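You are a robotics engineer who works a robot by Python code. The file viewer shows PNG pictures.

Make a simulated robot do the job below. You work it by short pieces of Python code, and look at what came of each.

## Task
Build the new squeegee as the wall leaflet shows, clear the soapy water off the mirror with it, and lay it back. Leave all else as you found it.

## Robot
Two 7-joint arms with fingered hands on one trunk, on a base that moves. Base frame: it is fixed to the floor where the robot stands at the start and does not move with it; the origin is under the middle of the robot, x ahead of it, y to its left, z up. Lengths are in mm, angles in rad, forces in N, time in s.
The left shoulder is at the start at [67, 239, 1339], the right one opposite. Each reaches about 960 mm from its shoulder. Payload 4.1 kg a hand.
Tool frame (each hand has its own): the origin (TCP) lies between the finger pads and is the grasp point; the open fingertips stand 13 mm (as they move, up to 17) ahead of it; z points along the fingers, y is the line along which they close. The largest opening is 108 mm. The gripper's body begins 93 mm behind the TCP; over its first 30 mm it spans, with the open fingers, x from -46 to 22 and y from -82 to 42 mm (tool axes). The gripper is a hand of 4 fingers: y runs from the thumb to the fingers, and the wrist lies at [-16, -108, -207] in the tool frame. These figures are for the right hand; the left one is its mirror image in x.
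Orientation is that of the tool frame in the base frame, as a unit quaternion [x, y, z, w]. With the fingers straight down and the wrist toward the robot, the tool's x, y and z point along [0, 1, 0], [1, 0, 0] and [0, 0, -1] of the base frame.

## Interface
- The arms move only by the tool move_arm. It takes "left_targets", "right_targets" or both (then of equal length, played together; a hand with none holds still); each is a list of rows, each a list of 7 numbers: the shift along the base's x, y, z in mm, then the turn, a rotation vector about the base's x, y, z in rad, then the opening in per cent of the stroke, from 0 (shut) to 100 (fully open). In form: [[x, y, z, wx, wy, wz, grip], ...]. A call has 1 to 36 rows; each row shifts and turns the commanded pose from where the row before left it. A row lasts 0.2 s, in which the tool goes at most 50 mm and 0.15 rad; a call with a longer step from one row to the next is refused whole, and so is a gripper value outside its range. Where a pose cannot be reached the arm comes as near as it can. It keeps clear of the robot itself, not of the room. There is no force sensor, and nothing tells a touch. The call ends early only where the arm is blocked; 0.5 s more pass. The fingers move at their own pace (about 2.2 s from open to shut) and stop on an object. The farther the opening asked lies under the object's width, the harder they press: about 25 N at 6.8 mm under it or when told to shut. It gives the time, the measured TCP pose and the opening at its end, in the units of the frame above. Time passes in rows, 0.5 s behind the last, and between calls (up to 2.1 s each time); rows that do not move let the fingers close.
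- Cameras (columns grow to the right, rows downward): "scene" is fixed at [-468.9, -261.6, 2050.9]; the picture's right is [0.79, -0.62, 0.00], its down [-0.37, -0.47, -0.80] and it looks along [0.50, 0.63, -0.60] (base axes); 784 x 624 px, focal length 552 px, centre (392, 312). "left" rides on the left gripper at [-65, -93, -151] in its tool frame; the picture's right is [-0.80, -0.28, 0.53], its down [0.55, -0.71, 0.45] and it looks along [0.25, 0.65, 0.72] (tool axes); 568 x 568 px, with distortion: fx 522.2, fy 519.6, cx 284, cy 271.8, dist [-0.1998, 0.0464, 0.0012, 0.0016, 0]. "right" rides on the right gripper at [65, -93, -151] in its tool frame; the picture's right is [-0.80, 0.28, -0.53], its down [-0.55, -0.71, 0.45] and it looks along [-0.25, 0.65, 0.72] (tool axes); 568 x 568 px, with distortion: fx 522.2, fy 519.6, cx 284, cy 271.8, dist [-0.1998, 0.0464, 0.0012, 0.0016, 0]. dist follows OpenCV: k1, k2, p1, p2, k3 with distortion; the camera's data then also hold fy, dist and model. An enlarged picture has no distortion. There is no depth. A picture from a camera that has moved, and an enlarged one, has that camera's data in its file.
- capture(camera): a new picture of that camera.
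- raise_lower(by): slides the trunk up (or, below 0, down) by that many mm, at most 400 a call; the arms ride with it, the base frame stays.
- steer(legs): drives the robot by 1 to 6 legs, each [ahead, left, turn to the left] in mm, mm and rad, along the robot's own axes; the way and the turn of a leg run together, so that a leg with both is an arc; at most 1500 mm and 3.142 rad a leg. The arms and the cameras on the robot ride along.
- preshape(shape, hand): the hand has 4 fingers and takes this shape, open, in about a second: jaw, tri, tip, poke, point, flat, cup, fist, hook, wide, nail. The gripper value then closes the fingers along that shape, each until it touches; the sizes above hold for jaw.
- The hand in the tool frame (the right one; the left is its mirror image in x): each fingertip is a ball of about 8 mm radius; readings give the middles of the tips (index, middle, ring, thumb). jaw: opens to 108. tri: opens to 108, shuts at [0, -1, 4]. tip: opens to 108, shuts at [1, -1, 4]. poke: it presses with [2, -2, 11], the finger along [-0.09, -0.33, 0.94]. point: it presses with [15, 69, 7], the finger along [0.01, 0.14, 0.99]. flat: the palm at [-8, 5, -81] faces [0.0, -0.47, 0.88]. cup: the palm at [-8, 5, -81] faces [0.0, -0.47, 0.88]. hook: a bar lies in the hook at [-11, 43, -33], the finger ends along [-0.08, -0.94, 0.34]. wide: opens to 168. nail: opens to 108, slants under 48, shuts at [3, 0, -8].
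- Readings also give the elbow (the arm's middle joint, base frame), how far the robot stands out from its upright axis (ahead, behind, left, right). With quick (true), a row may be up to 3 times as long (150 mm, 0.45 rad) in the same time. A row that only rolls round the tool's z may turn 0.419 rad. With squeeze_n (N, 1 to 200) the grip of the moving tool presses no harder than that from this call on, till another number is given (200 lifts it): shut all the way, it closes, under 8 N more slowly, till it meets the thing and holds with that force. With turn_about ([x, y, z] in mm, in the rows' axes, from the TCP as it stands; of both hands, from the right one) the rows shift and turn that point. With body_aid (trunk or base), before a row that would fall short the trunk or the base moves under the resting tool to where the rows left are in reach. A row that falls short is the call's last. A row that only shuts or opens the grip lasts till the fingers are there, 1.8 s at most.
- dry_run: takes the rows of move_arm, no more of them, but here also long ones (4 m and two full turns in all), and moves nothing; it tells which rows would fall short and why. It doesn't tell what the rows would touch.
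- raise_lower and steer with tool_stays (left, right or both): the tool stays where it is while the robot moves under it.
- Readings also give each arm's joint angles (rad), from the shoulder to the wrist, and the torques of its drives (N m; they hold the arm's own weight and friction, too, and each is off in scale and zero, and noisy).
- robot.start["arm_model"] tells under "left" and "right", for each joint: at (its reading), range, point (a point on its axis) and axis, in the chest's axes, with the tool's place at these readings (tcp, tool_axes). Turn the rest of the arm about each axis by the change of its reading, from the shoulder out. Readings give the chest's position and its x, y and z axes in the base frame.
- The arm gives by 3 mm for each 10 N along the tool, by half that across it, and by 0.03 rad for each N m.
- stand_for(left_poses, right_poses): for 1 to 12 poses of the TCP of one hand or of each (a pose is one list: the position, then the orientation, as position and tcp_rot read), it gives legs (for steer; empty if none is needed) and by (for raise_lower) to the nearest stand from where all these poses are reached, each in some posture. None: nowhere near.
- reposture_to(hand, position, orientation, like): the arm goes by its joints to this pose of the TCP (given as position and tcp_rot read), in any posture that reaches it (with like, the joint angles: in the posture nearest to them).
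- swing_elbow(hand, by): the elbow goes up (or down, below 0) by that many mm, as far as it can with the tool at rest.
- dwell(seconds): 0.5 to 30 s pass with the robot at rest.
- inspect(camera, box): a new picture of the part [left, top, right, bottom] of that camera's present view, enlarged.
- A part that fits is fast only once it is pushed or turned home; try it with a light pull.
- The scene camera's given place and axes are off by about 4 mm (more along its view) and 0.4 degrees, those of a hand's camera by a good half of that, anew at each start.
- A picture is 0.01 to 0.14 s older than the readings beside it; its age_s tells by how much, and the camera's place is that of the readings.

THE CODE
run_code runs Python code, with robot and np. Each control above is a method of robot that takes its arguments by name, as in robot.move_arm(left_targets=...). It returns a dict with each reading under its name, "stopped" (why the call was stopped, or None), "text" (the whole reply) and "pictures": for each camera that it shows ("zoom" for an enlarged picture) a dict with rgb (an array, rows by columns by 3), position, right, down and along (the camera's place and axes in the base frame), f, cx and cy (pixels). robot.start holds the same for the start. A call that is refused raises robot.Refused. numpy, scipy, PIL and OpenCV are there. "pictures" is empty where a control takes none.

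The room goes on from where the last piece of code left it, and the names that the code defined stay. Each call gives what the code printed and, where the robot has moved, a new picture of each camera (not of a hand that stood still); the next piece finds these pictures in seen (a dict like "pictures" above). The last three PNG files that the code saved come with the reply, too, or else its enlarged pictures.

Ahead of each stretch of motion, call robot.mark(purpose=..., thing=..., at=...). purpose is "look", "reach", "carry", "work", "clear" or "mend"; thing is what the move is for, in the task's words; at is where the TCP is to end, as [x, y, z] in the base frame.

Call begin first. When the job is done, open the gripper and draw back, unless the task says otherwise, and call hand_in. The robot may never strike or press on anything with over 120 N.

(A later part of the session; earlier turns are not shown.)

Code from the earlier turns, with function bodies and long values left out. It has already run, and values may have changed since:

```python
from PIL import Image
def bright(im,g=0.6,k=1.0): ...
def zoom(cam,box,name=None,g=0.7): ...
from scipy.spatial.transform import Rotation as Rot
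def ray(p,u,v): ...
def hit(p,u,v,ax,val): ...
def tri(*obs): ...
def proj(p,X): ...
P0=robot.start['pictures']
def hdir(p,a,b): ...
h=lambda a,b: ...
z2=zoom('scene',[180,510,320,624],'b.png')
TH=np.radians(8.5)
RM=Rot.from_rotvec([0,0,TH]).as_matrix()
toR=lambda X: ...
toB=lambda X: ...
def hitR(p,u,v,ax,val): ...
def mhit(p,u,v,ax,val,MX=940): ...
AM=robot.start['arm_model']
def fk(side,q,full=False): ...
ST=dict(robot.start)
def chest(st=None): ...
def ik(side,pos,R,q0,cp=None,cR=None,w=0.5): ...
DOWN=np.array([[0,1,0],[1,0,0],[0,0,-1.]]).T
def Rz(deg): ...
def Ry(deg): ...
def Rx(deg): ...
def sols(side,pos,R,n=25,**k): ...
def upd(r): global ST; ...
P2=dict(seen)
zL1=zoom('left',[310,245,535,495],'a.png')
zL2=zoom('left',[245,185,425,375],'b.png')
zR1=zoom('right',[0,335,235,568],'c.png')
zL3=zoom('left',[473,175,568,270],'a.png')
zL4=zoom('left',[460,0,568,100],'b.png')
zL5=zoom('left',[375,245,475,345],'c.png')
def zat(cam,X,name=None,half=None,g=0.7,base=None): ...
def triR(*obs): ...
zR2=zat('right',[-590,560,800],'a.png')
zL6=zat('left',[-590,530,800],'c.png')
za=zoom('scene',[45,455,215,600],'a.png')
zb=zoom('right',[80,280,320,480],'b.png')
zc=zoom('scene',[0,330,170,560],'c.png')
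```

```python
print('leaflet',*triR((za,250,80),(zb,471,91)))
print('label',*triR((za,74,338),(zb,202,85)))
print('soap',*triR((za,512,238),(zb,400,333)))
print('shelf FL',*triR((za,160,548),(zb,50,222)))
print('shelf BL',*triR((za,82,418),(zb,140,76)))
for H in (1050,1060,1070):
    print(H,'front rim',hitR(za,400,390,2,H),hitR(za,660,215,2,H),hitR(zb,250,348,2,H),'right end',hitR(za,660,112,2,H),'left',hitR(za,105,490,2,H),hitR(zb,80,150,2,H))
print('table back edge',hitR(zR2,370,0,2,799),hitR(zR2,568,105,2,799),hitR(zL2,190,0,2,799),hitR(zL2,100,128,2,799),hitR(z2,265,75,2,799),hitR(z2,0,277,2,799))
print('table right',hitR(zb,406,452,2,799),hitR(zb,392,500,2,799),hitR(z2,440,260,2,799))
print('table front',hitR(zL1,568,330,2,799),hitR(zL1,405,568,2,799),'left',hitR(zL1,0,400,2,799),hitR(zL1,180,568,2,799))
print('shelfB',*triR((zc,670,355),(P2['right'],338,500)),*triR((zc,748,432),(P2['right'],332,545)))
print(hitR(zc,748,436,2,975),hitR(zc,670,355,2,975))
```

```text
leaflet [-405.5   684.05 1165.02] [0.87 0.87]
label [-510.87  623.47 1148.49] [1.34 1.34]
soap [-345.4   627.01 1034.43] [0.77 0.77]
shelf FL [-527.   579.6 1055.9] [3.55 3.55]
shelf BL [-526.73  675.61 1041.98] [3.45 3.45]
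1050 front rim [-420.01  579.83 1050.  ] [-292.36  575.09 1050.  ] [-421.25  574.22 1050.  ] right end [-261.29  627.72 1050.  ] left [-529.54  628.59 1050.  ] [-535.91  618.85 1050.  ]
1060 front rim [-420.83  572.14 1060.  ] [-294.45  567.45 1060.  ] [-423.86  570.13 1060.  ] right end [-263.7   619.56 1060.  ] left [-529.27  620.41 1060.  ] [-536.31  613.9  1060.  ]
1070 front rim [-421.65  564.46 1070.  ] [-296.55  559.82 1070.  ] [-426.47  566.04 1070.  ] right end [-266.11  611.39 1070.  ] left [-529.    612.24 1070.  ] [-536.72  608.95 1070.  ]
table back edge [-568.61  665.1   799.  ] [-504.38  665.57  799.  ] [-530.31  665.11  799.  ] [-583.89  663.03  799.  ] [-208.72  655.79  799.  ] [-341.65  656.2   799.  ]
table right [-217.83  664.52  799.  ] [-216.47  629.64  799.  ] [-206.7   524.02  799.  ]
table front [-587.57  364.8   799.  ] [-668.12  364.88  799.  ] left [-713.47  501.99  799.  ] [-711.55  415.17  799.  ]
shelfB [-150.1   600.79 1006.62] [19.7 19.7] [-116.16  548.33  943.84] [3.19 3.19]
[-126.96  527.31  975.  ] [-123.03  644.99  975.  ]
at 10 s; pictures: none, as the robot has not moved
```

```python
# tool orientation in ROOM frame: yaw 0 = fingers side toward the left wall (+e2); pitch>0 tips point forward; lean>0 = hand leans to its right
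def OR(yaw=0,pitch=0,lean=0): return Rz(90+yaw)@Ry(-pitch)@Rx(lean)@DOWN
print(OR(0,10,10)@np.array([16,-108,-207]))
def chk(side,poses,base,q0,hd=90,cz=1339):
    cp=np.array([base[0],base[1],cz]);cR=Rz(hd);rg=np.array(AM[side]['range']);q=np.array(q0)
    for n,(p,R) in poses.items():
        mid=rg.mean(1)
        q,e=ik(side,p,R,q,cp=cp,cR=cR,w=1)
        T,A,pts,ax=fk(side,q,True)
        print(f'{n:10s}',q,'err',round(e,1),'marg',round(np.min(np.minimum(q-rg[:,0],rg[:,1]-q)),2),'elb',(cp+cR@pts[3]).round(),'wr',(cp+cR@pts[5]).round(),'a6',cR@ax[5])
poses=dict(plug=([-632,472,825],OR(0,5)),far=([-283,602,815],OR(0,5)),plug2=([-668,472,825],OR(0)),near=([-283,402,815],OR(0)),neck=([-600,551,812],OR(0)),neckp=([-325,502,818],OR(0)),plate=([-580,625,803],OR(0,5)),platep=([-330,480,815],OR(-60,5)),
  n0=([-320,500,825],OR(0)),n1=([-320,500,825],OR(30)),n2=([-320,500,825],OR(60)),n3=([-320,500,825],OR(90)),n4=([-320,500,825],OR(0)),n5=([-320,500,825],OR(-60)),n6=([-320,500,825],OR(-90)),grip=([-640,432,820],OR(0)),grip2=([-450,420,820],OR(30)))
for base,cz in (((-340,-80),1339),((-300,-80),1339)):
    print(base,cz);chk('left',poses,base,ST['left_joint angles'],cz=cz)
```

```text
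[  20.19 -142.24  184.74]
(-340, -80) 1339
plug       [ 0.01  0.45 -0.38  1.86  0.06 -1.04  0.55] err 0.0 marg 0.65 elb [-731.   20.  990.] wr [-648.  346. 1022.] a6 [ 0.85 -0.39 -0.35]
far        [ 0.55 -0.13 -0.66  1.03 -0.33 -1.02  0.97] err 0.0 marg 0.27 elb [-488.  198. 1028.] wr [-299.  476. 1012.] a6 [ 0.56 -0.61 -0.55]
plug2      [ 0.06  0.61 -0.44  1.85  0.22 -1.07  0.62] err 0.0 marg 0.67 elb [-785.   40. 1022.] wr [-684.  364. 1032.] a6 [ 0.81 -0.47 -0.35]
near       [ 0.15 -0.04 -0.92  1.62 -0.44 -1.37  0.98] err 0.0 marg 0.36 elb [-535.   62.  965.] wr [-299.  294. 1022.] a6 [ 0.55 -0.67 -0.5 ]
neck       [ 0.28  0.48 -0.55  1.6   0.17 -1.06  0.68] err 0.0 marg 0.88 elb [-733.  125. 1016.] wr [-616.  443. 1019.] a6 [ 0.78 -0.5  -0.38]
neckp      [ 0.35  0.04 -0.81  1.49 -0.23 -1.29  0.96] err 0.0 marg 0.44 elb [-561.  141.  987.] wr [-341.  394. 1025.] a6 [ 0.57 -0.65 -0.49]
plate      [ 0.43  0.42 -0.62  1.33  0.12 -0.87  0.75] err 0.0 marg 0.83 elb [-704.  179. 1030.] wr [-596.  499. 1000.] a6 [ 0.73 -0.51 -0.46]
platep     [ 0.57  0.48 -1.1   1.67  0.63 -0.76  0.14] err 0.0 marg 0.84 elb [-709.  217. 1057.] wr [-447.  431. 1012.] a6 [ 0.41 -0.91 -0.09]
n0         [ 0.42  0.12 -0.93  1.52 -0.15 -1.33  1.08] err 0.0 marg 0.52 elb [-584.  166.  998.] wr [-336.  392. 1032.] a6 [ 0.47 -0.7  -0.53]
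n1         [ 0.44 -0.06 -0.85  1.34 -0.35 -1.58  1.47] err 0.0 marg 0.34 elb [-517.  163. 1001.] wr [-280.  398. 1032.] a6 [ 0.48 -0.64 -0.6 ]
n2         [ 0.52 -0.23 -0.73  1.07 -0.41 -1.79  1.87] err 0.0 marg 0.17 elb [-454.  178. 1027.] wr [-234.  432. 1032.] a6 [ 0.51 -0.64 -0.57]
n3         [ 0.7  -0.35 -0.53  0.75 -0.33 -1.91  2.32] err 0.0 marg 0.05 elb [-403.  211. 1074.] wr [-212.  484. 1032.] a6 [ 0.59 -0.68 -0.44]
n4         [ 0.54  0.23 -1.1   1.55 -0.03 -1.34  1.27] err 0.0 marg 0.63 elb [-618.  205. 1023.] wr [-336.  392. 1032.] a6 [ 0.3  -0.76 -0.57]
n5         [ 0.82  0.52 -1.36  1.61  0.71 -0.7   0.36] err 0.0 marg 0.9 elb [-702.  284. 1120.] wr [-422.  460. 1032.] a6 [ 0.22 -0.95 -0.21]
n6         [ 0.89  0.48 -1.25  1.47  1.36 -0.8  -0.6 ] err 0.0 marg 0.88 elb [-680.  306. 1137.] wr [-428.  516. 1032.] a6 [ 0.45 -0.83  0.34]
grip       [-0.06  0.39 -0.3   1.94  0.1  -1.15  0.42] err 0.0 marg 0.58 elb [-713.   -7.  981.] wr [-656.  324. 1027.] a6 [ 0.91 -0.33 -0.25]
grip2      [-0.   -0.09 -0.55  1.72 -0.63 -1.44  1.04] err 0.0 marg 0.32 elb [-528.   13.  960.] wr [-410.  318. 1027.] a6 [ 0.78 -0.34 -0.52]
(-300, -80) 1339
plug       [-0.01  0.49 -0.32  1.85  0.15 -1.    0.49] err 0.0 marg 0.66 elb [-710.   14.  998.] wr [-648.  346. 1022.] a6 [ 0.88 -0.35 -0.32]
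far        [ 0.5  -0.08 -0.61  1.13 -0.31 -1.03  0.89] err 0.0 marg 0.32 elb [-471.  187. 1015.] wr [-299.  476. 1012.] a6 [ 0.63 -0.58 -0.52]
plug2      [ 0.04  0.64 -0.36  1.82  0.3  -1.03  0.53] err 0.0 marg 0.69 elb [-756.   32. 1028.] wr [-684.  364. 1032.] a6 [ 0.86 -0.41 -0.31]
near       [ 0.09  0.   -0.85  1.7  -0.43 -1.34  0.9 ] err 0.0 marg 0.4 elb [-513.   43.  961.] wr [-299.  294. 1022.] a6 [ 0.62 -0.62 -0.47]
neck       [ 0.26  0.51 -0.48  1.59  0.23 -1.03  0.59] err 0.0 marg 0.91 elb [-705.  115. 1019.] wr [-616.  443. 1019.] a6 [ 0.83 -0.45 -0.34]
neckp      [ 0.3   0.08 -0.74  1.56 -0.22 -1.27  0.88] err 0.0 marg 0.48 elb [-539.  125.  980.] wr [-341.  394. 1025.] a6 [ 0.64 -0.61 -0.46]
plate      [ 0.41  0.45 -0.55  1.33  0.18 -0.84  0.65] err 0.0 marg 0.85 elb [-677.  171. 1031.] wr [-596.  499. 1000.] a6 [ 0.8  -0.45 -0.41]
platep     [ 0.51  0.54 -1.02  1.71  0.7  -0.78  0.02] err 0.0 marg 0.8 elb [-692.  197. 1055.] wr [-447.  431. 1012.] a6 [ 0.48 -0.87 -0.02]
n0         [ 0.35  0.15 -0.83  1.59 -0.16 -1.31  0.98] err 0.0 marg 0.55 elb [-561.  144.  989.] wr [-336.  392. 1032.] a6 [ 0.56 -0.66 -0.5 ]
n1         [ 0.37 -0.03 -0.77  1.41 -0.4  -1.55  1.37] err 0.0 marg 0.37 elb [-494.  143.  990.] wr [-280.  398. 1032.] a6 [ 0.56 -0.58 -0.59]
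n2         [ 0.45 -0.19 -0.65  1.17 -0.49 -1.77  1.77] err 0.0 marg 0.21 elb [-432.  162. 1012.] wr [-234.  432. 1032.] a6 [ 0.58 -0.56 -0.59]
n3         [ 0.61 -0.31 -0.46  0.89 -0.45 -1.92  2.21] err 0.0 marg 0.08 elb [-383.  196. 1052.] wr [-212.  484. 1032.] a6 [ 0.64 -0.6  -0.48]
n4         [ 0.45  0.26 -1.    1.61 -0.06 -1.33  1.16] err 0.0 marg 0.67 elb [-597.  179. 1010.] wr [-336.  392. 1032.] a6 [ 0.4  -0.73 -0.55]
n5         [ 0.7   0.56 -1.2   1.66  0.75 -0.77  0.18] err 0.0 marg 0.86 elb [-686.  253. 1099.] wr [-422.  460. 1032.] a6 [ 0.37 -0.92 -0.11]
n6         [ 0.8   0.52 -1.13  1.51  1.34 -0.89 -0.68] err 0.0 marg 0.93 elb [-665.  283. 1120.] wr [-428.  516. 1032.] a6 [ 0.5  -0.78  0.38]
grip       [-0.07  0.38 -0.19  1.92  0.18 -1.14  0.3 ] err 0.0 marg 0.59 elb [-675.  -12.  982.] wr [-656.  324. 1027.] a6 [ 0.95 -0.24 -0.18]
grip2      [-0.04 -0.09 -0.44  1.77 -0.61 -1.38  0.93] err 0.0 marg 0.31 elb [-488.    0.  959.] wr [-410.  318. 1027.] a6 [ 0.84 -0.25 -0.48]
at 10 s; pictures: none, as the robot has not moved
```

```python
def campose(side,p,R):  # room-frame tool pose -> picture dict (base frame)
    s=1 if side=='right' else -1
    ref=P0[side];Rt=Rot.from_quat(robot.start[side+'_tcp_rot']).as_matrix();pt=np.array(robot.start[side+'_position'])
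    d=dict(ref);d.pop('rgb');Rb=RM@R
    d['position']=toB(p)+Rb@Rt.T@(ref['position']-pt)
    for k in('right','down','along'): d[k]=Rb@Rt.T@ref[k]
    return d
railpts=np.array([[-283,602,806],[-283,526,826],[-283,478,826],[-283,402,806]])
for p,yaw,pit in (([-90,400,860],55,10),([-90,420,860],50,10),([-100,430,860],50,15),([-90,430,850],45,15),([-100,420,860],40,15),([-80,440,850],55,20)):
    R=OR(yaw,pit);c=campose('right',p,R)
    print(p,yaw,pit,'cam',toR(c['position']).round(),'wrist',(p+R@[-16,-108,-207]).round(),'tips',(p+R@[-10,70,4]).round(),proj(c,toB(railpts)).round().tolist())
pO=np.array([-90,430,850.]);RO=OR(48,15)
cp=np.array([-310,-70,1339.]);cR=Rz(90)
for q,e,m in sols('right',pO,RO,n=40,cp=cp,cR=cR): print(q,(cp+cR@e).round(),round(m,2))
```

```text
[-90, 400, 860] 55 10 cam [-31. 279. 994.] wrist [  36.  331. 1045.] tips [-141.  448.  868.] [[354.0, 190.0], [303.0, 152.0], [251.0, 135.0], [136.0, 128.0]]
[-90, 420, 860] 50 10 cam [-42. 294. 994.] wrist [  29.  341. 1045.] tips [-137.  472.  868.] [[317.0, 167.0], [260.0, 131.0], [203.0, 116.0], [80.0, 116.0]]
[-100, 430, 860] 50 15 cam [-43. 297. 983.] wrist [  31.  341. 1032.] tips [-146.  482.  874.] [[296.0, 195.0], [239.0, 158.0], [181.0, 143.0], [55.0, 142.0]]
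[-90, 430, 850] 45 15 cam [-45. 293. 973.] wrist [  33.  330. 1022.] tips [-131.  486.  864.] [[276.0, 162.0], [218.0, 125.0], [160.0, 111.0], [31.0, 114.0]]
[-100, 420, 860] 40 15 cam [-67. 279. 983.] wrist [  14.  309. 1032.] tips [-136.  479.  874.] [[260.0, 165.0], [204.0, 136.0], [148.0, 127.0], [19.0, 141.0]]
[-80, 440, 850] 55 20 cam [ -3. 307. 962.] wrist [  70.  354. 1008.] tips [-129.  487.  870.] [[290.0, 205.0], [233.0, 159.0], [178.0, 138.0], [57.0, 126.0]]
[-0.08  0.29 -0.09  2.03  0.84 -1.18 -0.66] [ 39.  -2. 970.] 0.48
[ 0.22 -0.38  0.63  1.99  0.47 -1.75 -1.28] [-198.   93.  990.] 0.02
[-0.03  0.54 -0.13  1.68 -1.94  0.91  2.23] [ 126.   16. 1008.] 0.78
[-0.03  0.65 -0.41  2.03  0.86 -0.82 -0.35] [ 154.   14. 1026.] 0.48
[-0.01  0.72 -0.48  2.03  0.84 -0.75 -0.28] [ 174.   22. 1041.] 0.48
[-0.    0.74 -0.5   2.03  0.84 -0.73 -0.26] [ 178.   25. 1045.] 0.48
[ 0.15  0.93 -0.63  1.68 -1.71  0.47  2.41] [ 224.   73. 1101.] 0.59
[ 0.2   1.01 -0.93  2.    0.55 -0.38  0.25] [ 240.   81. 1125.] 0.51
[ 0.21  1.02 -0.93  2.    0.54 -0.38  0.26] [ 241.   82. 1126.] 0.51
[ 0.28  1.07 -1.06  1.97  0.37 -0.3   0.49] [ 249.   99. 1145.] 0.54
[ 0.34  1.1  -1.16  1.94  0.18 -0.24  0.71] [ 253.  113. 1160.] 0.58
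[ 1.28 -0.38  2.15  1.83 -0.33 -1.83 -2.28] [-253.  313. 1189.] 0.02
[ 1.32 -0.37  2.55  1.96  2.8   1.83  0.46] [-255.  313. 1192.] 0.02
[ 1.32 -0.37  2.55  1.96  2.8   1.83  0.46] [-255.  313. 1192.] 0.02
[ 1.32 -0.37  2.55  1.96  2.8   1.83  0.46] [-255.  313. 1192.] 0.02
[ 0.53  1.15 -1.32  1.71 -1.11 -0.    2.13] [ 255.  153. 1195.] 0.8
[ 0.74  1.17 -1.44  1.73 -2.14  0.02 -2.98] [ 250.  195. 1237.] 0.02
[ 0.74  1.17 -1.44  1.73 -2.14  0.02 -2.98] [ 250.  195. 1237.] 0.02
[ 0.74  1.17 -1.44  1.73 -2.14  0.02 -2.98] [ 250.  195. 1237.] 0.02
[ 0.75  1.18 -1.43  1.75 -2.33  0.05 -2.78] [ 249.  198. 1240.] 0.22
[ 0.76  1.18 -1.43  1.77 -2.43  0.07 -2.68] [ 249.  200. 1242.] 0.32
[ 0.78  1.18 -1.44  1.8  -2.6   0.09 -2.5 ] [ 248.  203. 1246.] 0.27
[ 0.82  1.18 -1.48  1.84 -2.84  0.13 -2.23] [ 246.  210. 1254.] 0.02
[ 0.82  1.18 -1.48  1.84 -2.84  0.13 -2.23] [ 246.  210. 1254.] 0.02
[ 0.82  1.18 -1.48  1.84 -2.84  0.13 -2.23] [ 246.  210. 1254.] 0.02
[ 0.82  1.18 -1.48  1.84 -2.84  0.13 -2.23] [ 246.  210. 1254.] 0.02
[ 1.04  1.16 -1.79  1.98  2.74  0.31 -1.42] [ 228.  248. 1290.] 0.13
[ 1.14  1.12 -1.94  2.01  2.57  0.4  -1.21] [ 216.  267. 1305.] 0.29
at 10 s; pictures: none, as the robot has not moved
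```

```python
for z in (zL1,zL2,zL3,zL4,zL5,zL6): z['cam']='left';z['st']=dict(ST)
zR1['cam']='right';zR1['st']=dict(ST)
z2['cam']='scene';z2['st']=None
zL7=zat('left',[-650,472,820],'a.png');zL8=zat('left',[-660,551,812],'b.png');zL9=zat('left',[-560,605,805],'c.png')
zL10=zat('left',[-670,432,815]);zL11=zat('left',[-580,432,815]);zR4=zat('right',[-540,460,810])
pO=np.array([-105,435,855.]);RO=OR(50,18)
cp=np.array([-310,-70,1339.]);cR=Rz(90)
qO,e=ik('right',pO,RO,np.array([0,0.5,-0.3,2.0,0.85,-1.0,-0.5]),cp=cp,cR=cR);print(qO,e)
q0=np.array(ST['right_joint angles'])
for s in np.linspace(0,1,11):
    T,A,pts,_=fk('right',q0+(qO-q0)*s,True);print(round(s,1),(cp+cR@pts[3]).round(),(cp+cR@pts[5]).round(),(cp+cR@T).round(),(cp+cR@(T+A@[-10,70,4])).round())
```

```text
[-0.05  0.5  -0.27  2.03  0.92 -0.94 -0.54] 0.00020740425635678734
0.0 [ -21.  298. 1624.] [-344.  372. 1629.] [-361.  482. 1422.] [-351.  552. 1419.]
0.1 [  -7.  344. 1555.] [-335.  395. 1580.] [-439.  420. 1371.] [-439.  483. 1340.]
0.2 [   9.  375. 1477.] [-316.  419. 1535.] [-491.  372. 1386.] [-505.  417. 1333.]
0.3 [  27.  387. 1394.] [-288.  443. 1489.] [-506.  374. 1438.] [-535.  393. 1376.]
0.4 [  46.  380. 1311.] [-252.  467. 1437.] [-480.  434. 1480.] [-525.  429. 1426.]
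0.5 [  64.  354. 1230.] [-209.  485. 1377.] [-418.  531. 1471.] [-477.  509. 1438.]
0.6 [  81.  310. 1156.] [-160.  493. 1308.] [-335.  622. 1394.] [-402.  600. 1387.]
0.7 [  94.  251. 1093.] [-109.  484. 1232.] [-249.  670. 1259.] [-317.  660. 1277.]
0.8 [ 103.  178. 1044.] [ -58.  456. 1154.] [-178.  651. 1100.] [-240.  663. 1131.]
0.9 [ 108.   95. 1011.] [ -10.  408. 1081.] [-129.  566.  956.] [-183.  601.  985.]
1.0 [107.   6. 997.] [  33.  340. 1018.] [-105.  435.  855.] [-151.  486.  873.]
at 10 s; pictures: a.png, b.png, c.png
```

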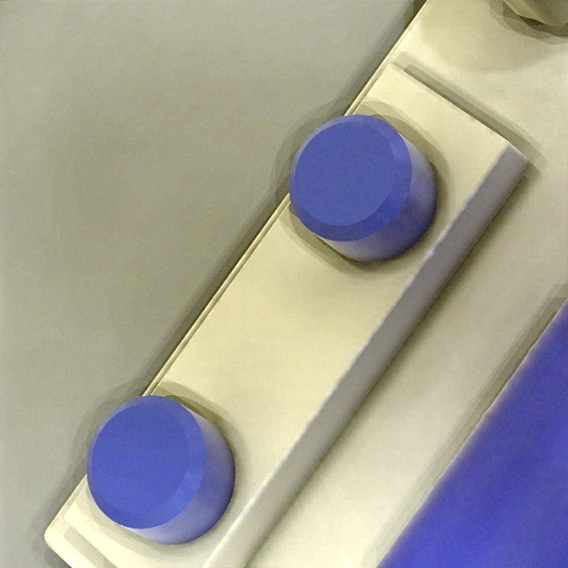

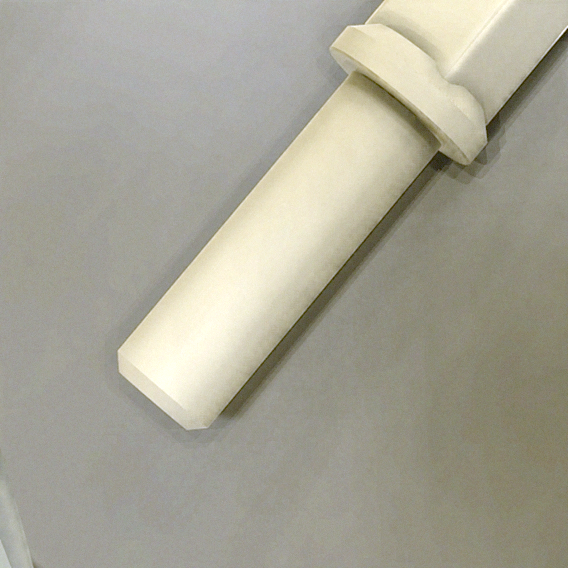

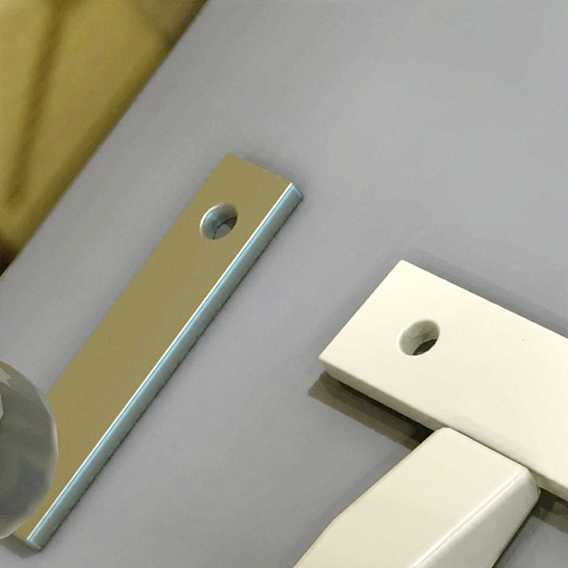

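```python
cp=np.array([-300,-100,1339.]);cR=Rz(90)
def sim(q0,q1,side='right',pr=False):
    out=[]
    for s in np.linspace(0,1,21):
        T,A,pts,_=fk(side,q0+(q1-q0)*s,True)
        out.append([cp+cR@pts[3],cp+cR@pts[5],cp+cR@T,cp+cR@(T+A@[-10,75,10])])
    out=np.array(out);a,b=out[0,2],out[-1,2];u=(b-a)/np.linalg.norm(b-a);d=out[:,2]-a;dev=np.linalg.norm(d-np.outer(d@u,u),axis=1).max()
    if pr:
        for o in out[::2]: print(o.round().tolist())
    return out[:,2:,1].max().round(),dev.round()
for p,yaw,pit in (([-20,300,950],50,18),([-60,300,900],50,18),([-60,330,900],30,10),([-60,330,900],50,0),([-60,300,900],70,10),([-100,300,900],50,10),([-40,260,900],50,10)):
  for g in ([0,0.5,-0.3,2.0,0.85,-1.0,-0.5],[0.3,1.0,-0.9,2.0,0.5,-0.5,0.3],[0.8,1.2,-1.5,2.0,-0.2,-0.3,1.0]):
    q1,e=ik('right',np.array(p,float),OR(yaw,pit),np.array(g),cp=cp,cR=cR)
    print(p,yaw,pit,q1,round(e,1),sim(q0,q1))
```

```text
[-20, 300, 950] 50 18 [-0.34  0.69 -0.    2.4   1.13 -1.03 -0.49] 0.0 (np.float64(580.0), np.float64(206.0))
[-20, 300, 950] 50 18 [-0.13  1.39 -0.71  2.33  0.48 -0.21  0.36] 0.0 (np.float64(527.0), np.float64(100.0))
[-20, 300, 950] 50 18 [-0.02  1.45 -0.89  2.21 -0.21 -0.05  1.07] 0.0 (np.float64(527.0), np.float64(92.0))
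[-60, 300, 900] 50 18 [-0.33  0.61 -0.16  2.34  0.97 -0.96 -0.52] 0.0 (np.float64(574.0), np.float64(192.0))
[-60, 300, 900] 50 18 [-0.1   1.19 -0.79  2.27  0.4  -0.31  0.31] 0.0 (np.float64(527.0), np.float64(107.0))
[-60, 300, 900] 50 18 [ 0.07  1.29 -1.03  2.13 -0.31 -0.13  1.08] 0.0 (np.float64(527.0), np.float64(102.0))
[-60, 330, 900] 30 10 [-0.26  0.34 -0.2   2.35  0.45 -1.2  -0.18] 0.0 (np.float64(580.0), np.float64(217.0))
[-60, 330, 900] 30 10 [-0.11  0.96 -0.68  2.31  0.19 -0.79  0.59] 0.0 (np.float64(527.0), np.float64(139.0))
[-60, 330, 900] 30 10 [ 0.38  1.29 -1.36  2.23 -0.32 -0.63  1.43] 0.0 (np.float64(527.0), np.float64(111.0))
[-60, 330, 900] 50 0 [-0.08  0.61 -0.29  2.3   0.75 -1.32 -0.24] 0.0 (np.float64(608.0), np.float64(197.0))
[-60, 330, 900] 50 0 [ 0.26  1.2  -0.97  2.3   0.6  -0.73  0.37] 0.0 (np.float64(535.0), np.float64(140.0))
[-60, 330, 900] 50 0 [ 0.82  1.34 -1.75  2.22  0.08 -0.42  1.06] 0.0 (np.float64(527.0), np.float64(104.0))
[-60, 300, 900] 70 10 [-0.14  0.76 -0.23  2.27  1.21 -1.16 -0.67] 0.0 (np.float64(612.0), np.float64(227.0))
[-60, 300, 900] 70 10 [ 0.51  1.39 -1.35  2.28  0.92 -0.24 -0.1 ] 0.0 (np.float64(527.0), np.float64(123.0))
[-60, 300, 900] 70 10 [ 0.72  1.39 -1.69  2.09 -0.18  0.04  0.99] 0.0 (np.float64(527.0), np.float64(96.0))
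[-100, 300, 900] 50 10 [-0.23  0.52 -0.3   2.38  0.71 -1.17 -0.33] 0.0 (np.float64(560.0), np.float64(201.0))
[-100, 300, 900] 50 10 [ 0.05  1.1  -0.89  2.34  0.36 -0.62  0.39] 0.0 (np.float64(527.0), np.float64(123.0))
[-100, 300, 900] 50 10 [ 0.49  1.29 -1.48  2.23 -0.25 -0.41  1.19] 0.0 (np.float64(527.0), np.float64(100.0))
[-40, 260, 900] 50 10 [-0.39  0.64 -0.16  2.42  0.88 -1.08 -0.43] 0.0 (np.float64(560.0), np.float64(194.0))
[-40, 260, 900] 50 10 [-0.14  1.27 -0.8   2.36  0.37 -0.43  0.36] 0.0 (np.float64(527.0), np.float64(117.0))
[-40, 260, 900] 50 10 [ 0.19  1.43 -1.25  2.23 -0.37 -0.23  1.2 ] 0.0 (np.float64(527.0), np.float64(111.0))
at 10 s; pictures: none, as the robot has not moved
```

```python
for p in ([-105,435,855],[-105,410,860]):
  for g in ([0.2,1.0,-0.9,2.0,0.5,-0.4,0.3],[0.5,1.1,-1.3,1.9,0.0,-0.25,0.9]):
    q1,e=ik('right',np.array(p,float),OR(47,15),np.array(g),cp=cp,cR=cR)
    print(p,q1,round(e,1),sim(q0,q1,pr=True))
```

```text
[[-11.0, 268.0, 1624.0], [-334.0, 342.0, 1629.0], [-351.0, 452.0, 1422.0], [-341.0, 527.0, 1413.0]]
[[15.0, 304.0, 1567.0], [-308.0, 378.0, 1580.0], [-393.0, 422.0, 1367.0], [-384.0, 488.0, 1330.0]]
[[43.0, 328.0, 1504.0], [-279.0, 408.0, 1530.0], [-425.0, 399.0, 1348.0], [-421.0, 445.0, 1287.0]]
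[[71.0, 338.0, 1440.0], [-246.0, 434.0, 1476.0], [-441.0, 402.0, 1351.0], [-447.0, 419.0, 1277.0]]
[[100.0, 335.0, 1375.0], [-209.0, 454.0, 1419.0], [-433.0, 435.0, 1354.0], [-456.0, 421.0, 1282.0]]
[[127.0, 318.0, 1313.0], [-171.0, 466.0, 1356.0], [-403.0, 488.0, 1334.0], [-444.0, 452.0, 1282.0]]
[[153.0, 289.0, 1255.0], [-130.0, 467.0, 1290.0], [-351.0, 543.0, 1281.0], [-410.0, 501.0, 1257.0]]
[[177.0, 250.0, 1205.0], [-90.0, 456.0, 1221.0], [-287.0, 579.0, 1192.0], [-357.0, 549.0, 1198.0]]
[[198.0, 200.0, 1163.0], [-50.0, 431.0, 1152.0], [-218.0, 576.0, 1079.0], [-290.0, 575.0, 1105.0]]
[[216.0, 144.0, 1132.0], [-12.0, 392.0, 1086.0], [-155.0, 527.0, 960.0], [-219.0, 559.0, 987.0]]
[[231.0, 83.0, 1112.0], [22.0, 339.0, 1027.0], [-105.0, 435.0, 855.0], [-153.0, 493.0, 865.0]]
[-105, 435, 855] [ 0.29  0.94 -0.95  1.95  0.54 -0.44  0.29] 0.0 (np.float64(583.0), np.float64(141.0))
[[-11.0, 268.0, 1624.0], [-334.0, 342.0, 1629.0], [-351.0, 452.0, 1422.0], [-341.0, 527.0, 1413.0]]
[[18.0, 300.0, 1573.0], [-304.0, 383.0, 1579.0], [-377.0, 443.0, 1365.0], [-361.0, 509.0, 1331.0]]
[[47.0, 321.0, 1518.0], [-271.0, 417.0, 1525.0], [-397.0, 438.0, 1329.0], [-380.0, 485.0, 1271.0]]
[[76.0, 331.0, 1461.0], [-237.0, 443.0, 1467.0], [-406.0, 446.0, 1305.0], [-395.0, 463.0, 1231.0]]
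[[106.0, 329.0, 1404.0], [-201.0, 460.0, 1405.0], [-399.0, 468.0, 1281.0], [-403.0, 453.0, 1206.0]]
[[134.0, 317.0, 1350.0], [-163.0, 468.0, 1341.0], [-375.0, 498.0, 1245.0], [-400.0, 459.0, 1185.0]]
[[162.0, 294.0, 1299.0], [-125.0, 465.0, 1275.0], [-335.0, 527.0, 1191.0], [-383.0, 479.0, 1157.0]]
[[187.0, 262.0, 1254.0], [-87.0, 451.0, 1209.0], [-283.0, 542.0, 1118.0], [-349.0, 505.0, 1114.0]]
[[210.0, 223.0, 1216.0], [-49.0, 426.0, 1144.0], [-224.0, 534.0, 1032.0], [-297.0, 526.0, 1050.0]]
[[230.0, 177.0, 1186.0], [-12.0, 388.0, 1083.0], [-163.0, 499.0, 941.0], [-231.0, 526.0, 964.0]]
[[247.0, 128.0, 1165.0], [22.0, 339.0, 1027.0], [-105.0, 435.0, 855.0], [-153.0, 493.0, 865.0]]
[-105, 435, 855] [ 0.5   1.05 -1.29  1.85  0.04 -0.24  0.94] 0.0 (np.float64(542.0), np.float64(115.0))
[[-11.0, 268.0, 1624.0], [-334.0, 342.0, 1629.0], [-351.0, 452.0, 1422.0], [-341.0, 527.0, 1413.0]]
[[17.0, 305.0, 1565.0], [-307.0, 377.0, 1577.0], [-392.0, 421.0, 1364.0], [-383.0, 487.0, 1327.0]]
[[46.0, 329.0, 1500.0], [-277.0, 407.0, 1525.0], [-424.0, 397.0, 1343.0], [-420.0, 443.0, 1282.0]]
[[75.0, 338.0, 1433.0], [-243.0, 431.0, 1469.0], [-438.0, 397.0, 1344.0], [-445.0, 414.0, 1270.0]]
[[105.0, 333.0, 1367.0], [-206.0, 447.0, 1410.0], [-431.0, 427.0, 1346.0], [-454.0, 413.0, 1275.0]]
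[[133.0, 314.0, 1303.0], [-167.0, 455.0, 1347.0], [-399.0, 477.0, 1327.0], [-441.0, 441.0, 1274.0]]
[[160.0, 281.0, 1245.0], [-127.0, 453.0, 1282.0], [-348.0, 529.0, 1273.0], [-407.0, 486.0, 1251.0]]
[[184.0, 238.0, 1196.0], [-87.0, 439.0, 1215.0], [-284.0, 561.0, 1186.0], [-354.0, 531.0, 1193.0]]
[[205.0, 185.0, 1156.0], [-47.0, 411.0, 1149.0], [-217.0, 555.0, 1076.0], [-288.0, 554.0, 1102.0]]
[[223.0, 125.0, 1127.0], [-11.0, 369.0, 1087.0], [-155.0, 504.0, 961.0], [-218.0, 536.0, 988.0]]
[[237.0, 61.0, 1110.0], [22.0, 314.0, 1032.0], [-105.0, 410.0, 860.0], [-153.0, 468.0, 870.0]]
[-105, 410, 860] [ 0.23  0.96 -0.92  2.01  0.49 -0.46  0.31] 0.0 (np.float64(563.0), np.float64(134.0))
[[-11.0, 268.0, 1624.0], [-334.0, 342.0, 1629.0], [-351.0, 452.0, 1422.0], [-341.0, 527.0, 1413.0]]
[[19.0, 301.0, 1571.0], [-303.0, 383.0, 1576.0], [-377.0, 443.0, 1362.0], [-360.0, 509.0, 1328.0]]
[[50.0, 321.0, 1514.0], [-269.0, 415.0, 1520.0], [-396.0, 436.0, 1324.0], [-379.0, 482.0, 1267.0]]
[[81.0, 330.0, 1456.0], [-233.0, 439.0, 1460.0], [-404.0, 441.0, 1300.0], [-393.0, 459.0, 1226.0]]
[[112.0, 327.0, 1398.0], [-197.0, 454.0, 1398.0], [-396.0, 460.0, 1275.0], [-401.0, 446.0, 1200.0]]
[[141.0, 312.0, 1342.0], [-159.0, 458.0, 1333.0], [-371.0, 488.0, 1239.0], [-398.0, 449.0, 1179.0]]
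[[170.0, 287.0, 1292.0], [-121.0, 452.0, 1268.0], [-331.0, 514.0, 1186.0], [-380.0, 465.0, 1153.0]]
[[195.0, 252.0, 1247.0], [-83.0, 434.0, 1203.0], [-279.0, 525.0, 1115.0], [-346.0, 488.0, 1111.0]]
[[218.0, 209.0, 1210.0], [-46.0, 405.0, 1141.0], [-221.0, 514.0, 1031.0], [-295.0, 506.0, 1049.0]]
[[239.0, 161.0, 1183.0], [-11.0, 365.0, 1083.0], [-162.0, 476.0, 943.0], [-229.0, 504.0, 966.0]]
[[255.0, 109.0, 1164.0], [22.0, 314.0, 1032.0], [-105.0, 410.0, 860.0], [-153.0, 468.0, 870.0]]
[-105, 410, 860] [ 0.44  1.08 -1.26  1.93  0.   -0.27  0.95] 0.0 (np.float64(527.0), np.float64(111.0))
at 10 s; pictures: none, as the robot has not moved
```

```python
def pose(side,st=None):
    st=st or ST
    return toR(st[side+'_position']),RM.T@Rot.from_quat(st[side+'_tcp_rot']).as_matrix()
def baseR():
    x,y,hd=ST['robot x, y, heading'];return toR([x,y,0])[:2],np.degrees(hd-TH)
def mark(purpose,thing,at): robot.mark(purpose=purpose,thing=thing,at=[float(v) for v in toB(at)])
b,hd=baseR();print(b,hd)
d=np.array([-300,-100])-b;dl=Rz(-hd)[:2,:2]@d
mark('reach','parts of the new squeegee',pose('left')[0]+[d[0],d[1],0])
r=upd(robot.steer(legs=[[float(dl[0]),float(dl[1]),0.0]]));print(baseR(),pose('left')[0],pose('right')[0])
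```

```text
[-447.29 -108.07] 89.01741673126611
(array([-295.67, -102.32]), np.float64(89.01741673126611)) [-510.85  405.66  991.1 ] [-341.92  461.   1418.2 ]
at 12 s; pictures: scene, right, left
```

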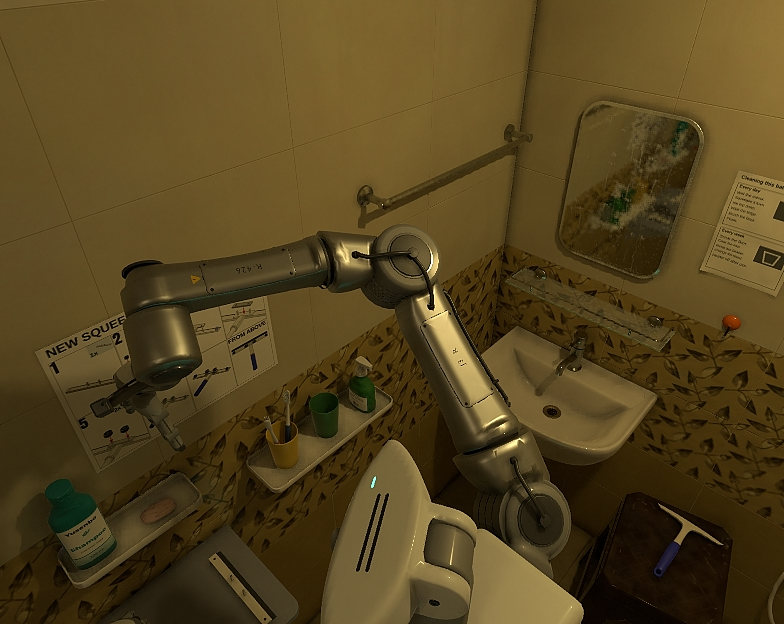

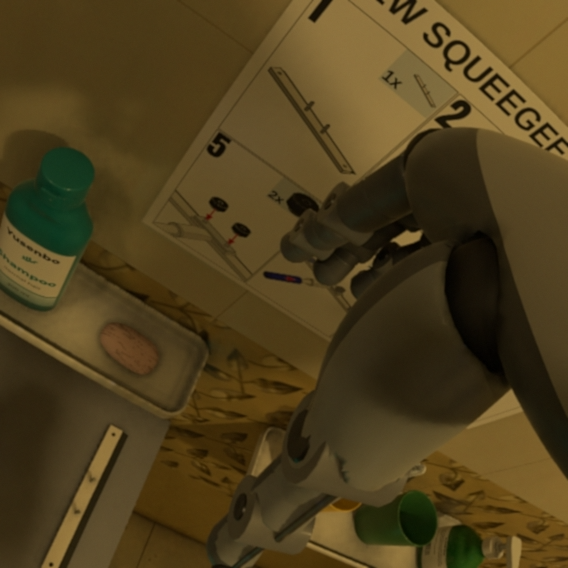

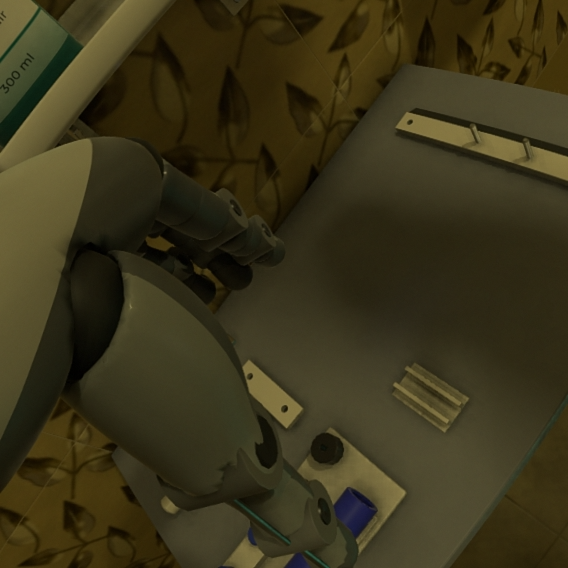

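```python
P3=dict(seen)
zL12=zat('left',[-283,575,806],'a.png');zL13=zat('left',[-283,490,815],'b.png');zL14=zat('left',[-560,500,812],'c.png')
zL15=zat('left',[-480,445,805]);zL16=zat('left',[-570,432,815])
zR5=zat('right',[-283,560,810]);zR6=zat('right',[-283,440,810])
zS3=zat('scene',[-283,500,806])
```

```text
at 12 s; pictures: a.png, b.png, c.png
```

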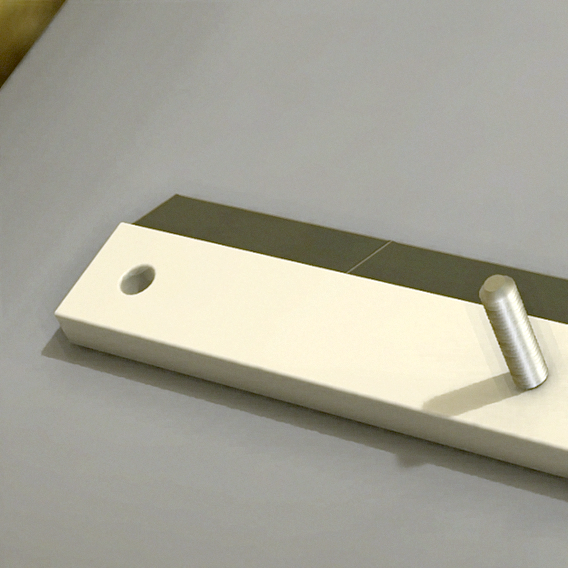

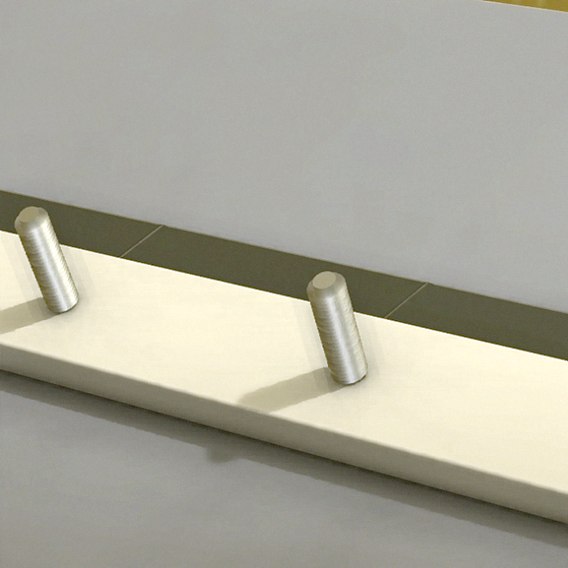

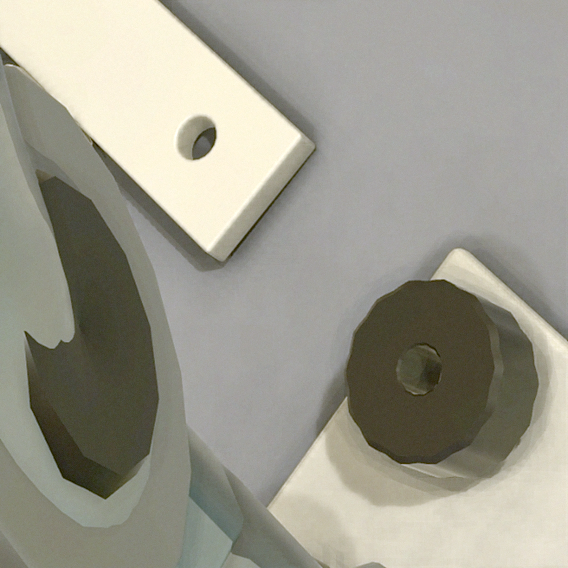

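```python
def sheet(zs,name='a.png',g=0.7,cols=None):
    ims=[bright(z['rgb'],g) if isinstance(z,dict) else z for z in zs]
    H=max(i.shape[0] for i in ims);ims=[np.pad(i,((0,H-i.shape[0]),(0,0),(0,0))) for i in ims]
    Image.fromarray(np.hstack(ims)).save(name)
zz=zoom('right',[140,150,290,300])
sheet([zL15,zL16],'a.png');sheet([zR5,zR6],'b.png');sheet([zS3,zz],'c.png')
```

```text
at 12 s; pictures: a.png, b.png, c.png
```

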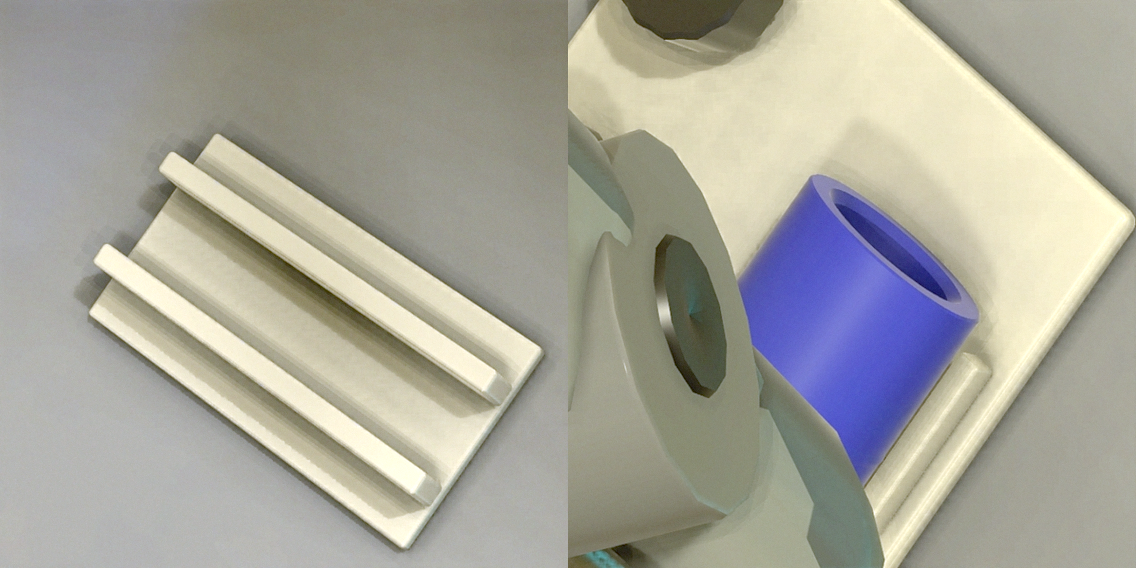

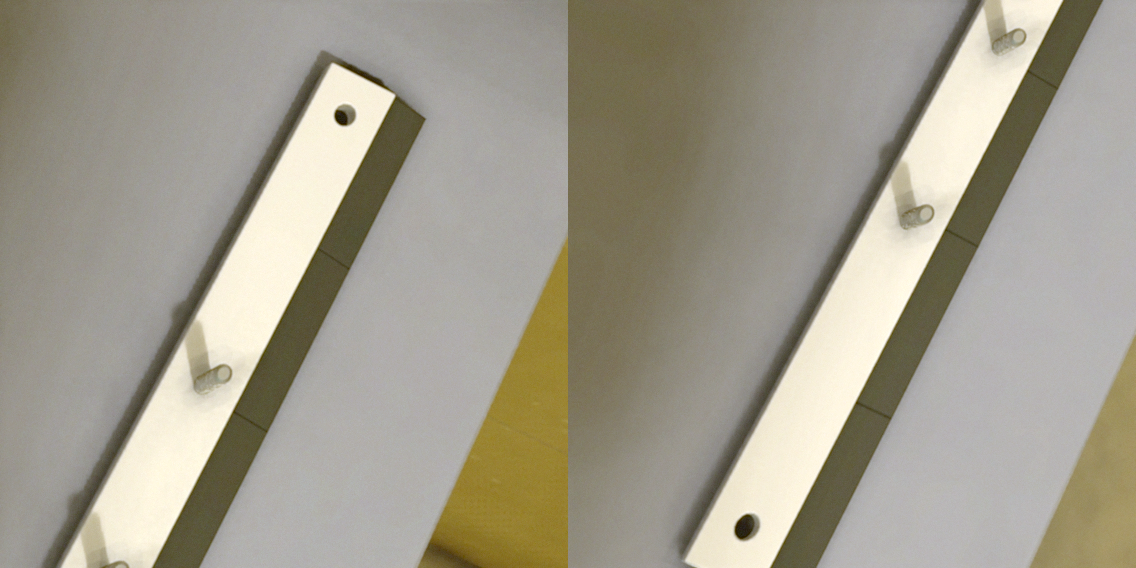

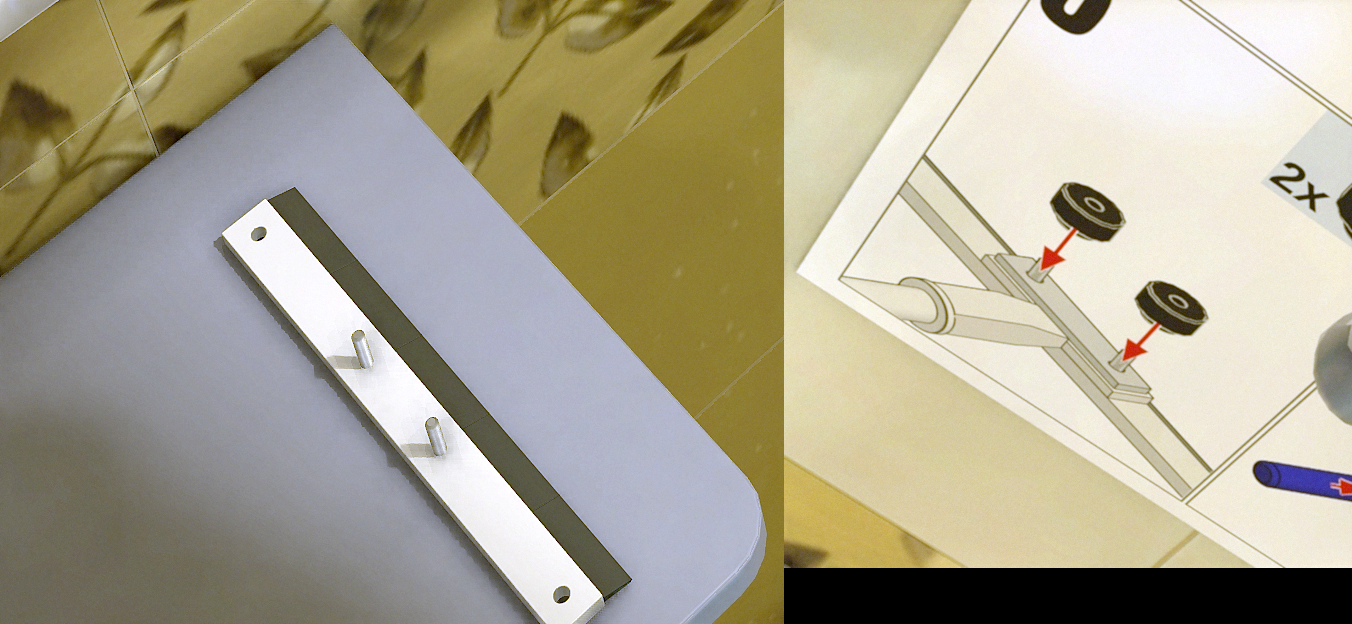

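```python
def chestR():
    cp,cR=chest();return toR(cp),RM.T@cR
def repose(side,p,R,g,show=True):
    cp,cR=chestR();q1,e=ik(side,np.array(p,float),R,np.array(g),cp=cp,cR=cR)
    assert e<1,e
    return upd(robot.reposture_to(hand=side,position=toB(p).tolist(),orientation=Rot.from_matrix(RM@R).as_quat().tolist(),like=q1.tolist()))
cp,cR=chestR()
pO=np.array([-105,400,870.]);RO=OR(47,15)
q1,e=ik('right',pO,RO,np.array([0.44,1.08,-1.26,1.93,0,-0.27,0.95]),cp=cp,cR=cR);print(q1,sim(np.array(ST['right_joint angles']),q1,pr=True))
mark('reach','blade rail of the new squeegee',pO)
r=repose('right',pO,RO,q1);print(r['text'])
```

```text
[[-2.0, 268.0, 1623.0], [-324.0, 348.0, 1627.0], [-339.0, 456.0, 1420.0], [-328.0, 531.0, 1410.0]]
[[29.0, 300.0, 1570.0], [-292.0, 386.0, 1574.0], [-365.0, 446.0, 1359.0], [-348.0, 512.0, 1325.0]]
[[60.0, 320.0, 1514.0], [-258.0, 416.0, 1517.0], [-385.0, 438.0, 1321.0], [-367.0, 484.0, 1264.0]]
[[92.0, 328.0, 1456.0], [-223.0, 438.0, 1457.0], [-393.0, 441.0, 1297.0], [-383.0, 459.0, 1223.0]]
[[122.0, 324.0, 1398.0], [-186.0, 450.0, 1395.0], [-386.0, 458.0, 1273.0], [-391.0, 444.0, 1198.0]]
[[152.0, 308.0, 1343.0], [-149.0, 452.0, 1332.0], [-362.0, 483.0, 1239.0], [-388.0, 445.0, 1179.0]]
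[[180.0, 283.0, 1293.0], [-112.0, 444.0, 1268.0], [-323.0, 507.0, 1188.0], [-372.0, 459.0, 1154.0]]
[[205.0, 247.0, 1249.0], [-76.0, 425.0, 1206.0], [-272.0, 518.0, 1118.0], [-339.0, 481.0, 1115.0]]
[[228.0, 205.0, 1213.0], [-41.0, 395.0, 1146.0], [-216.0, 505.0, 1036.0], [-290.0, 497.0, 1054.0]]
[[248.0, 157.0, 1186.0], [-8.0, 355.0, 1091.0], [-159.0, 466.0, 951.0], [-226.0, 494.0, 974.0]]
[[264.0, 105.0, 1168.0], [22.0, 304.0, 1042.0], [-105.0, 400.0, 870.0], [-153.0, 459.0, 880.0]]
[ 0.45  1.09 -1.27  1.98 -0.01 -0.31  0.95] (np.float64(531.0), np.float64(106.0))
clock: 16.6
left_position: [-565.0, 325.6, 991.1]
left_tcp_rot: [0.152, 0.988, -0.001, -0.001]
left_finger_gap: 107.7
left_shape: jaw
left_fingertips: [[-8.9, 60.8, 5.1], [9.7, 61.8, 4.2], [27.9, 62.4, -0.4], [8.1, -60.9, 2.1]]
left_joint angles: [0.169, 0.66, -0.414, 2.372, 0.513, -1.499, 0.412]
left_joint torques: [9.92, 7.66, 6.6, 7.08, -1.65, 1.2, 0.05]
left_elbow: [-757.2, -41.0, 1040.4]
right_position: [-162.9, 380.1, 870.3]
right_tcp_rot: [-0.461, 0.878, 0.114, -0.061]
right_finger_gap: 107.9
right_shape: jaw
right_fingertips: [[8.7, 61.0, 3.7], [-10.0, 61.1, 4.1], [-27.7, 61.6, -0.4], [-6.2, -60.4, 1.8]]
right_joint angles: [0.422, 1.086, -1.241, 1.993, 0.037, -0.319, 0.894]
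right_joint torques: [13.16, 12.45, 7.05, 5.5, -0.95, 0.75, 0.05]
right_elbow: [245.8, 134.0, 1166.1]
trunk travel left (down, up): [-846.0, 94.0]
robot x, y, heading: [-277.6, -145.0, 1.702]
stands out: [584.0, 289.0, 541.0, 627.0]
chest position: [-277.9, -139.6, 1340.8]
chest axes: [[-0.1312, 0.9913, -0.0027], [-0.9914, -0.1312, 0.0003], [-0.0001, 0.0027, 1.0]]
at 17 s; pictures: scene, right
```

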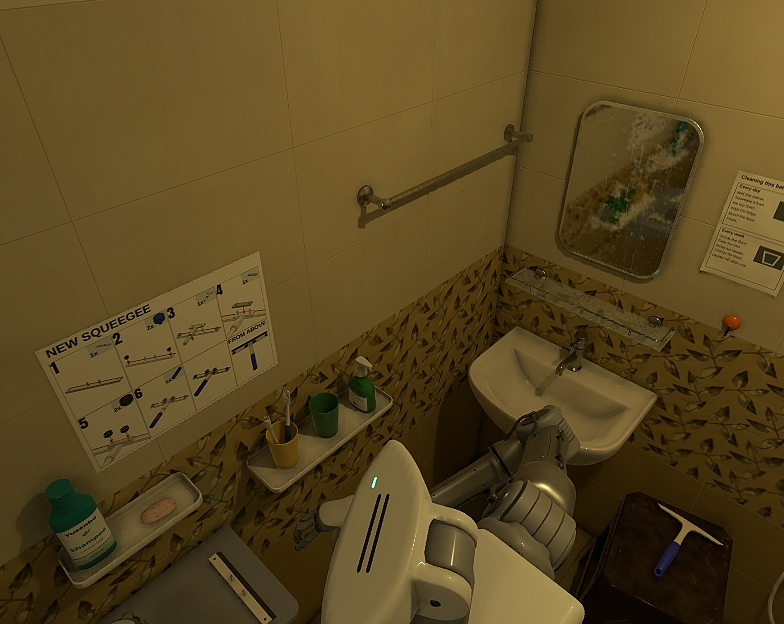

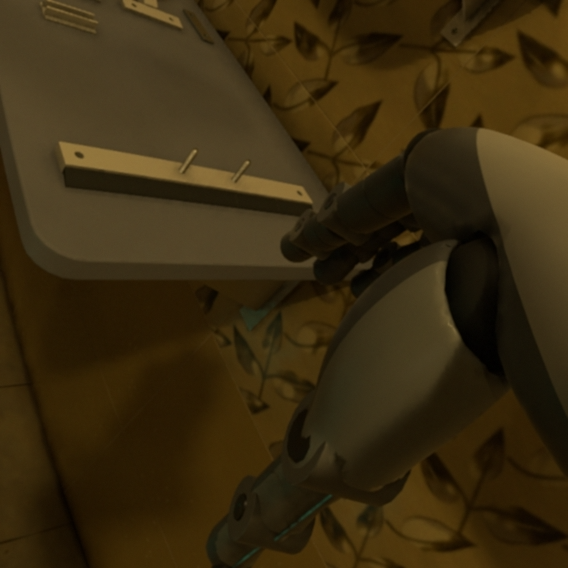

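```python
P4=dict(seen)
zR7=zat('right',[-283,405,806]);zR8=zat('right',[-283,500,812]);zR9=zat('right',[-283,585,806]);zR10=zat('right',[-560,560,806]);zR11=zat('right',[-480,445,806])
sheet([zR7,zR8],'a.png');sheet([zR9,zR10],'b.png');sheet([zR11,zR4],'c.png')
```

```text
at 17 s; pictures: a.png, b.png, c.png
```

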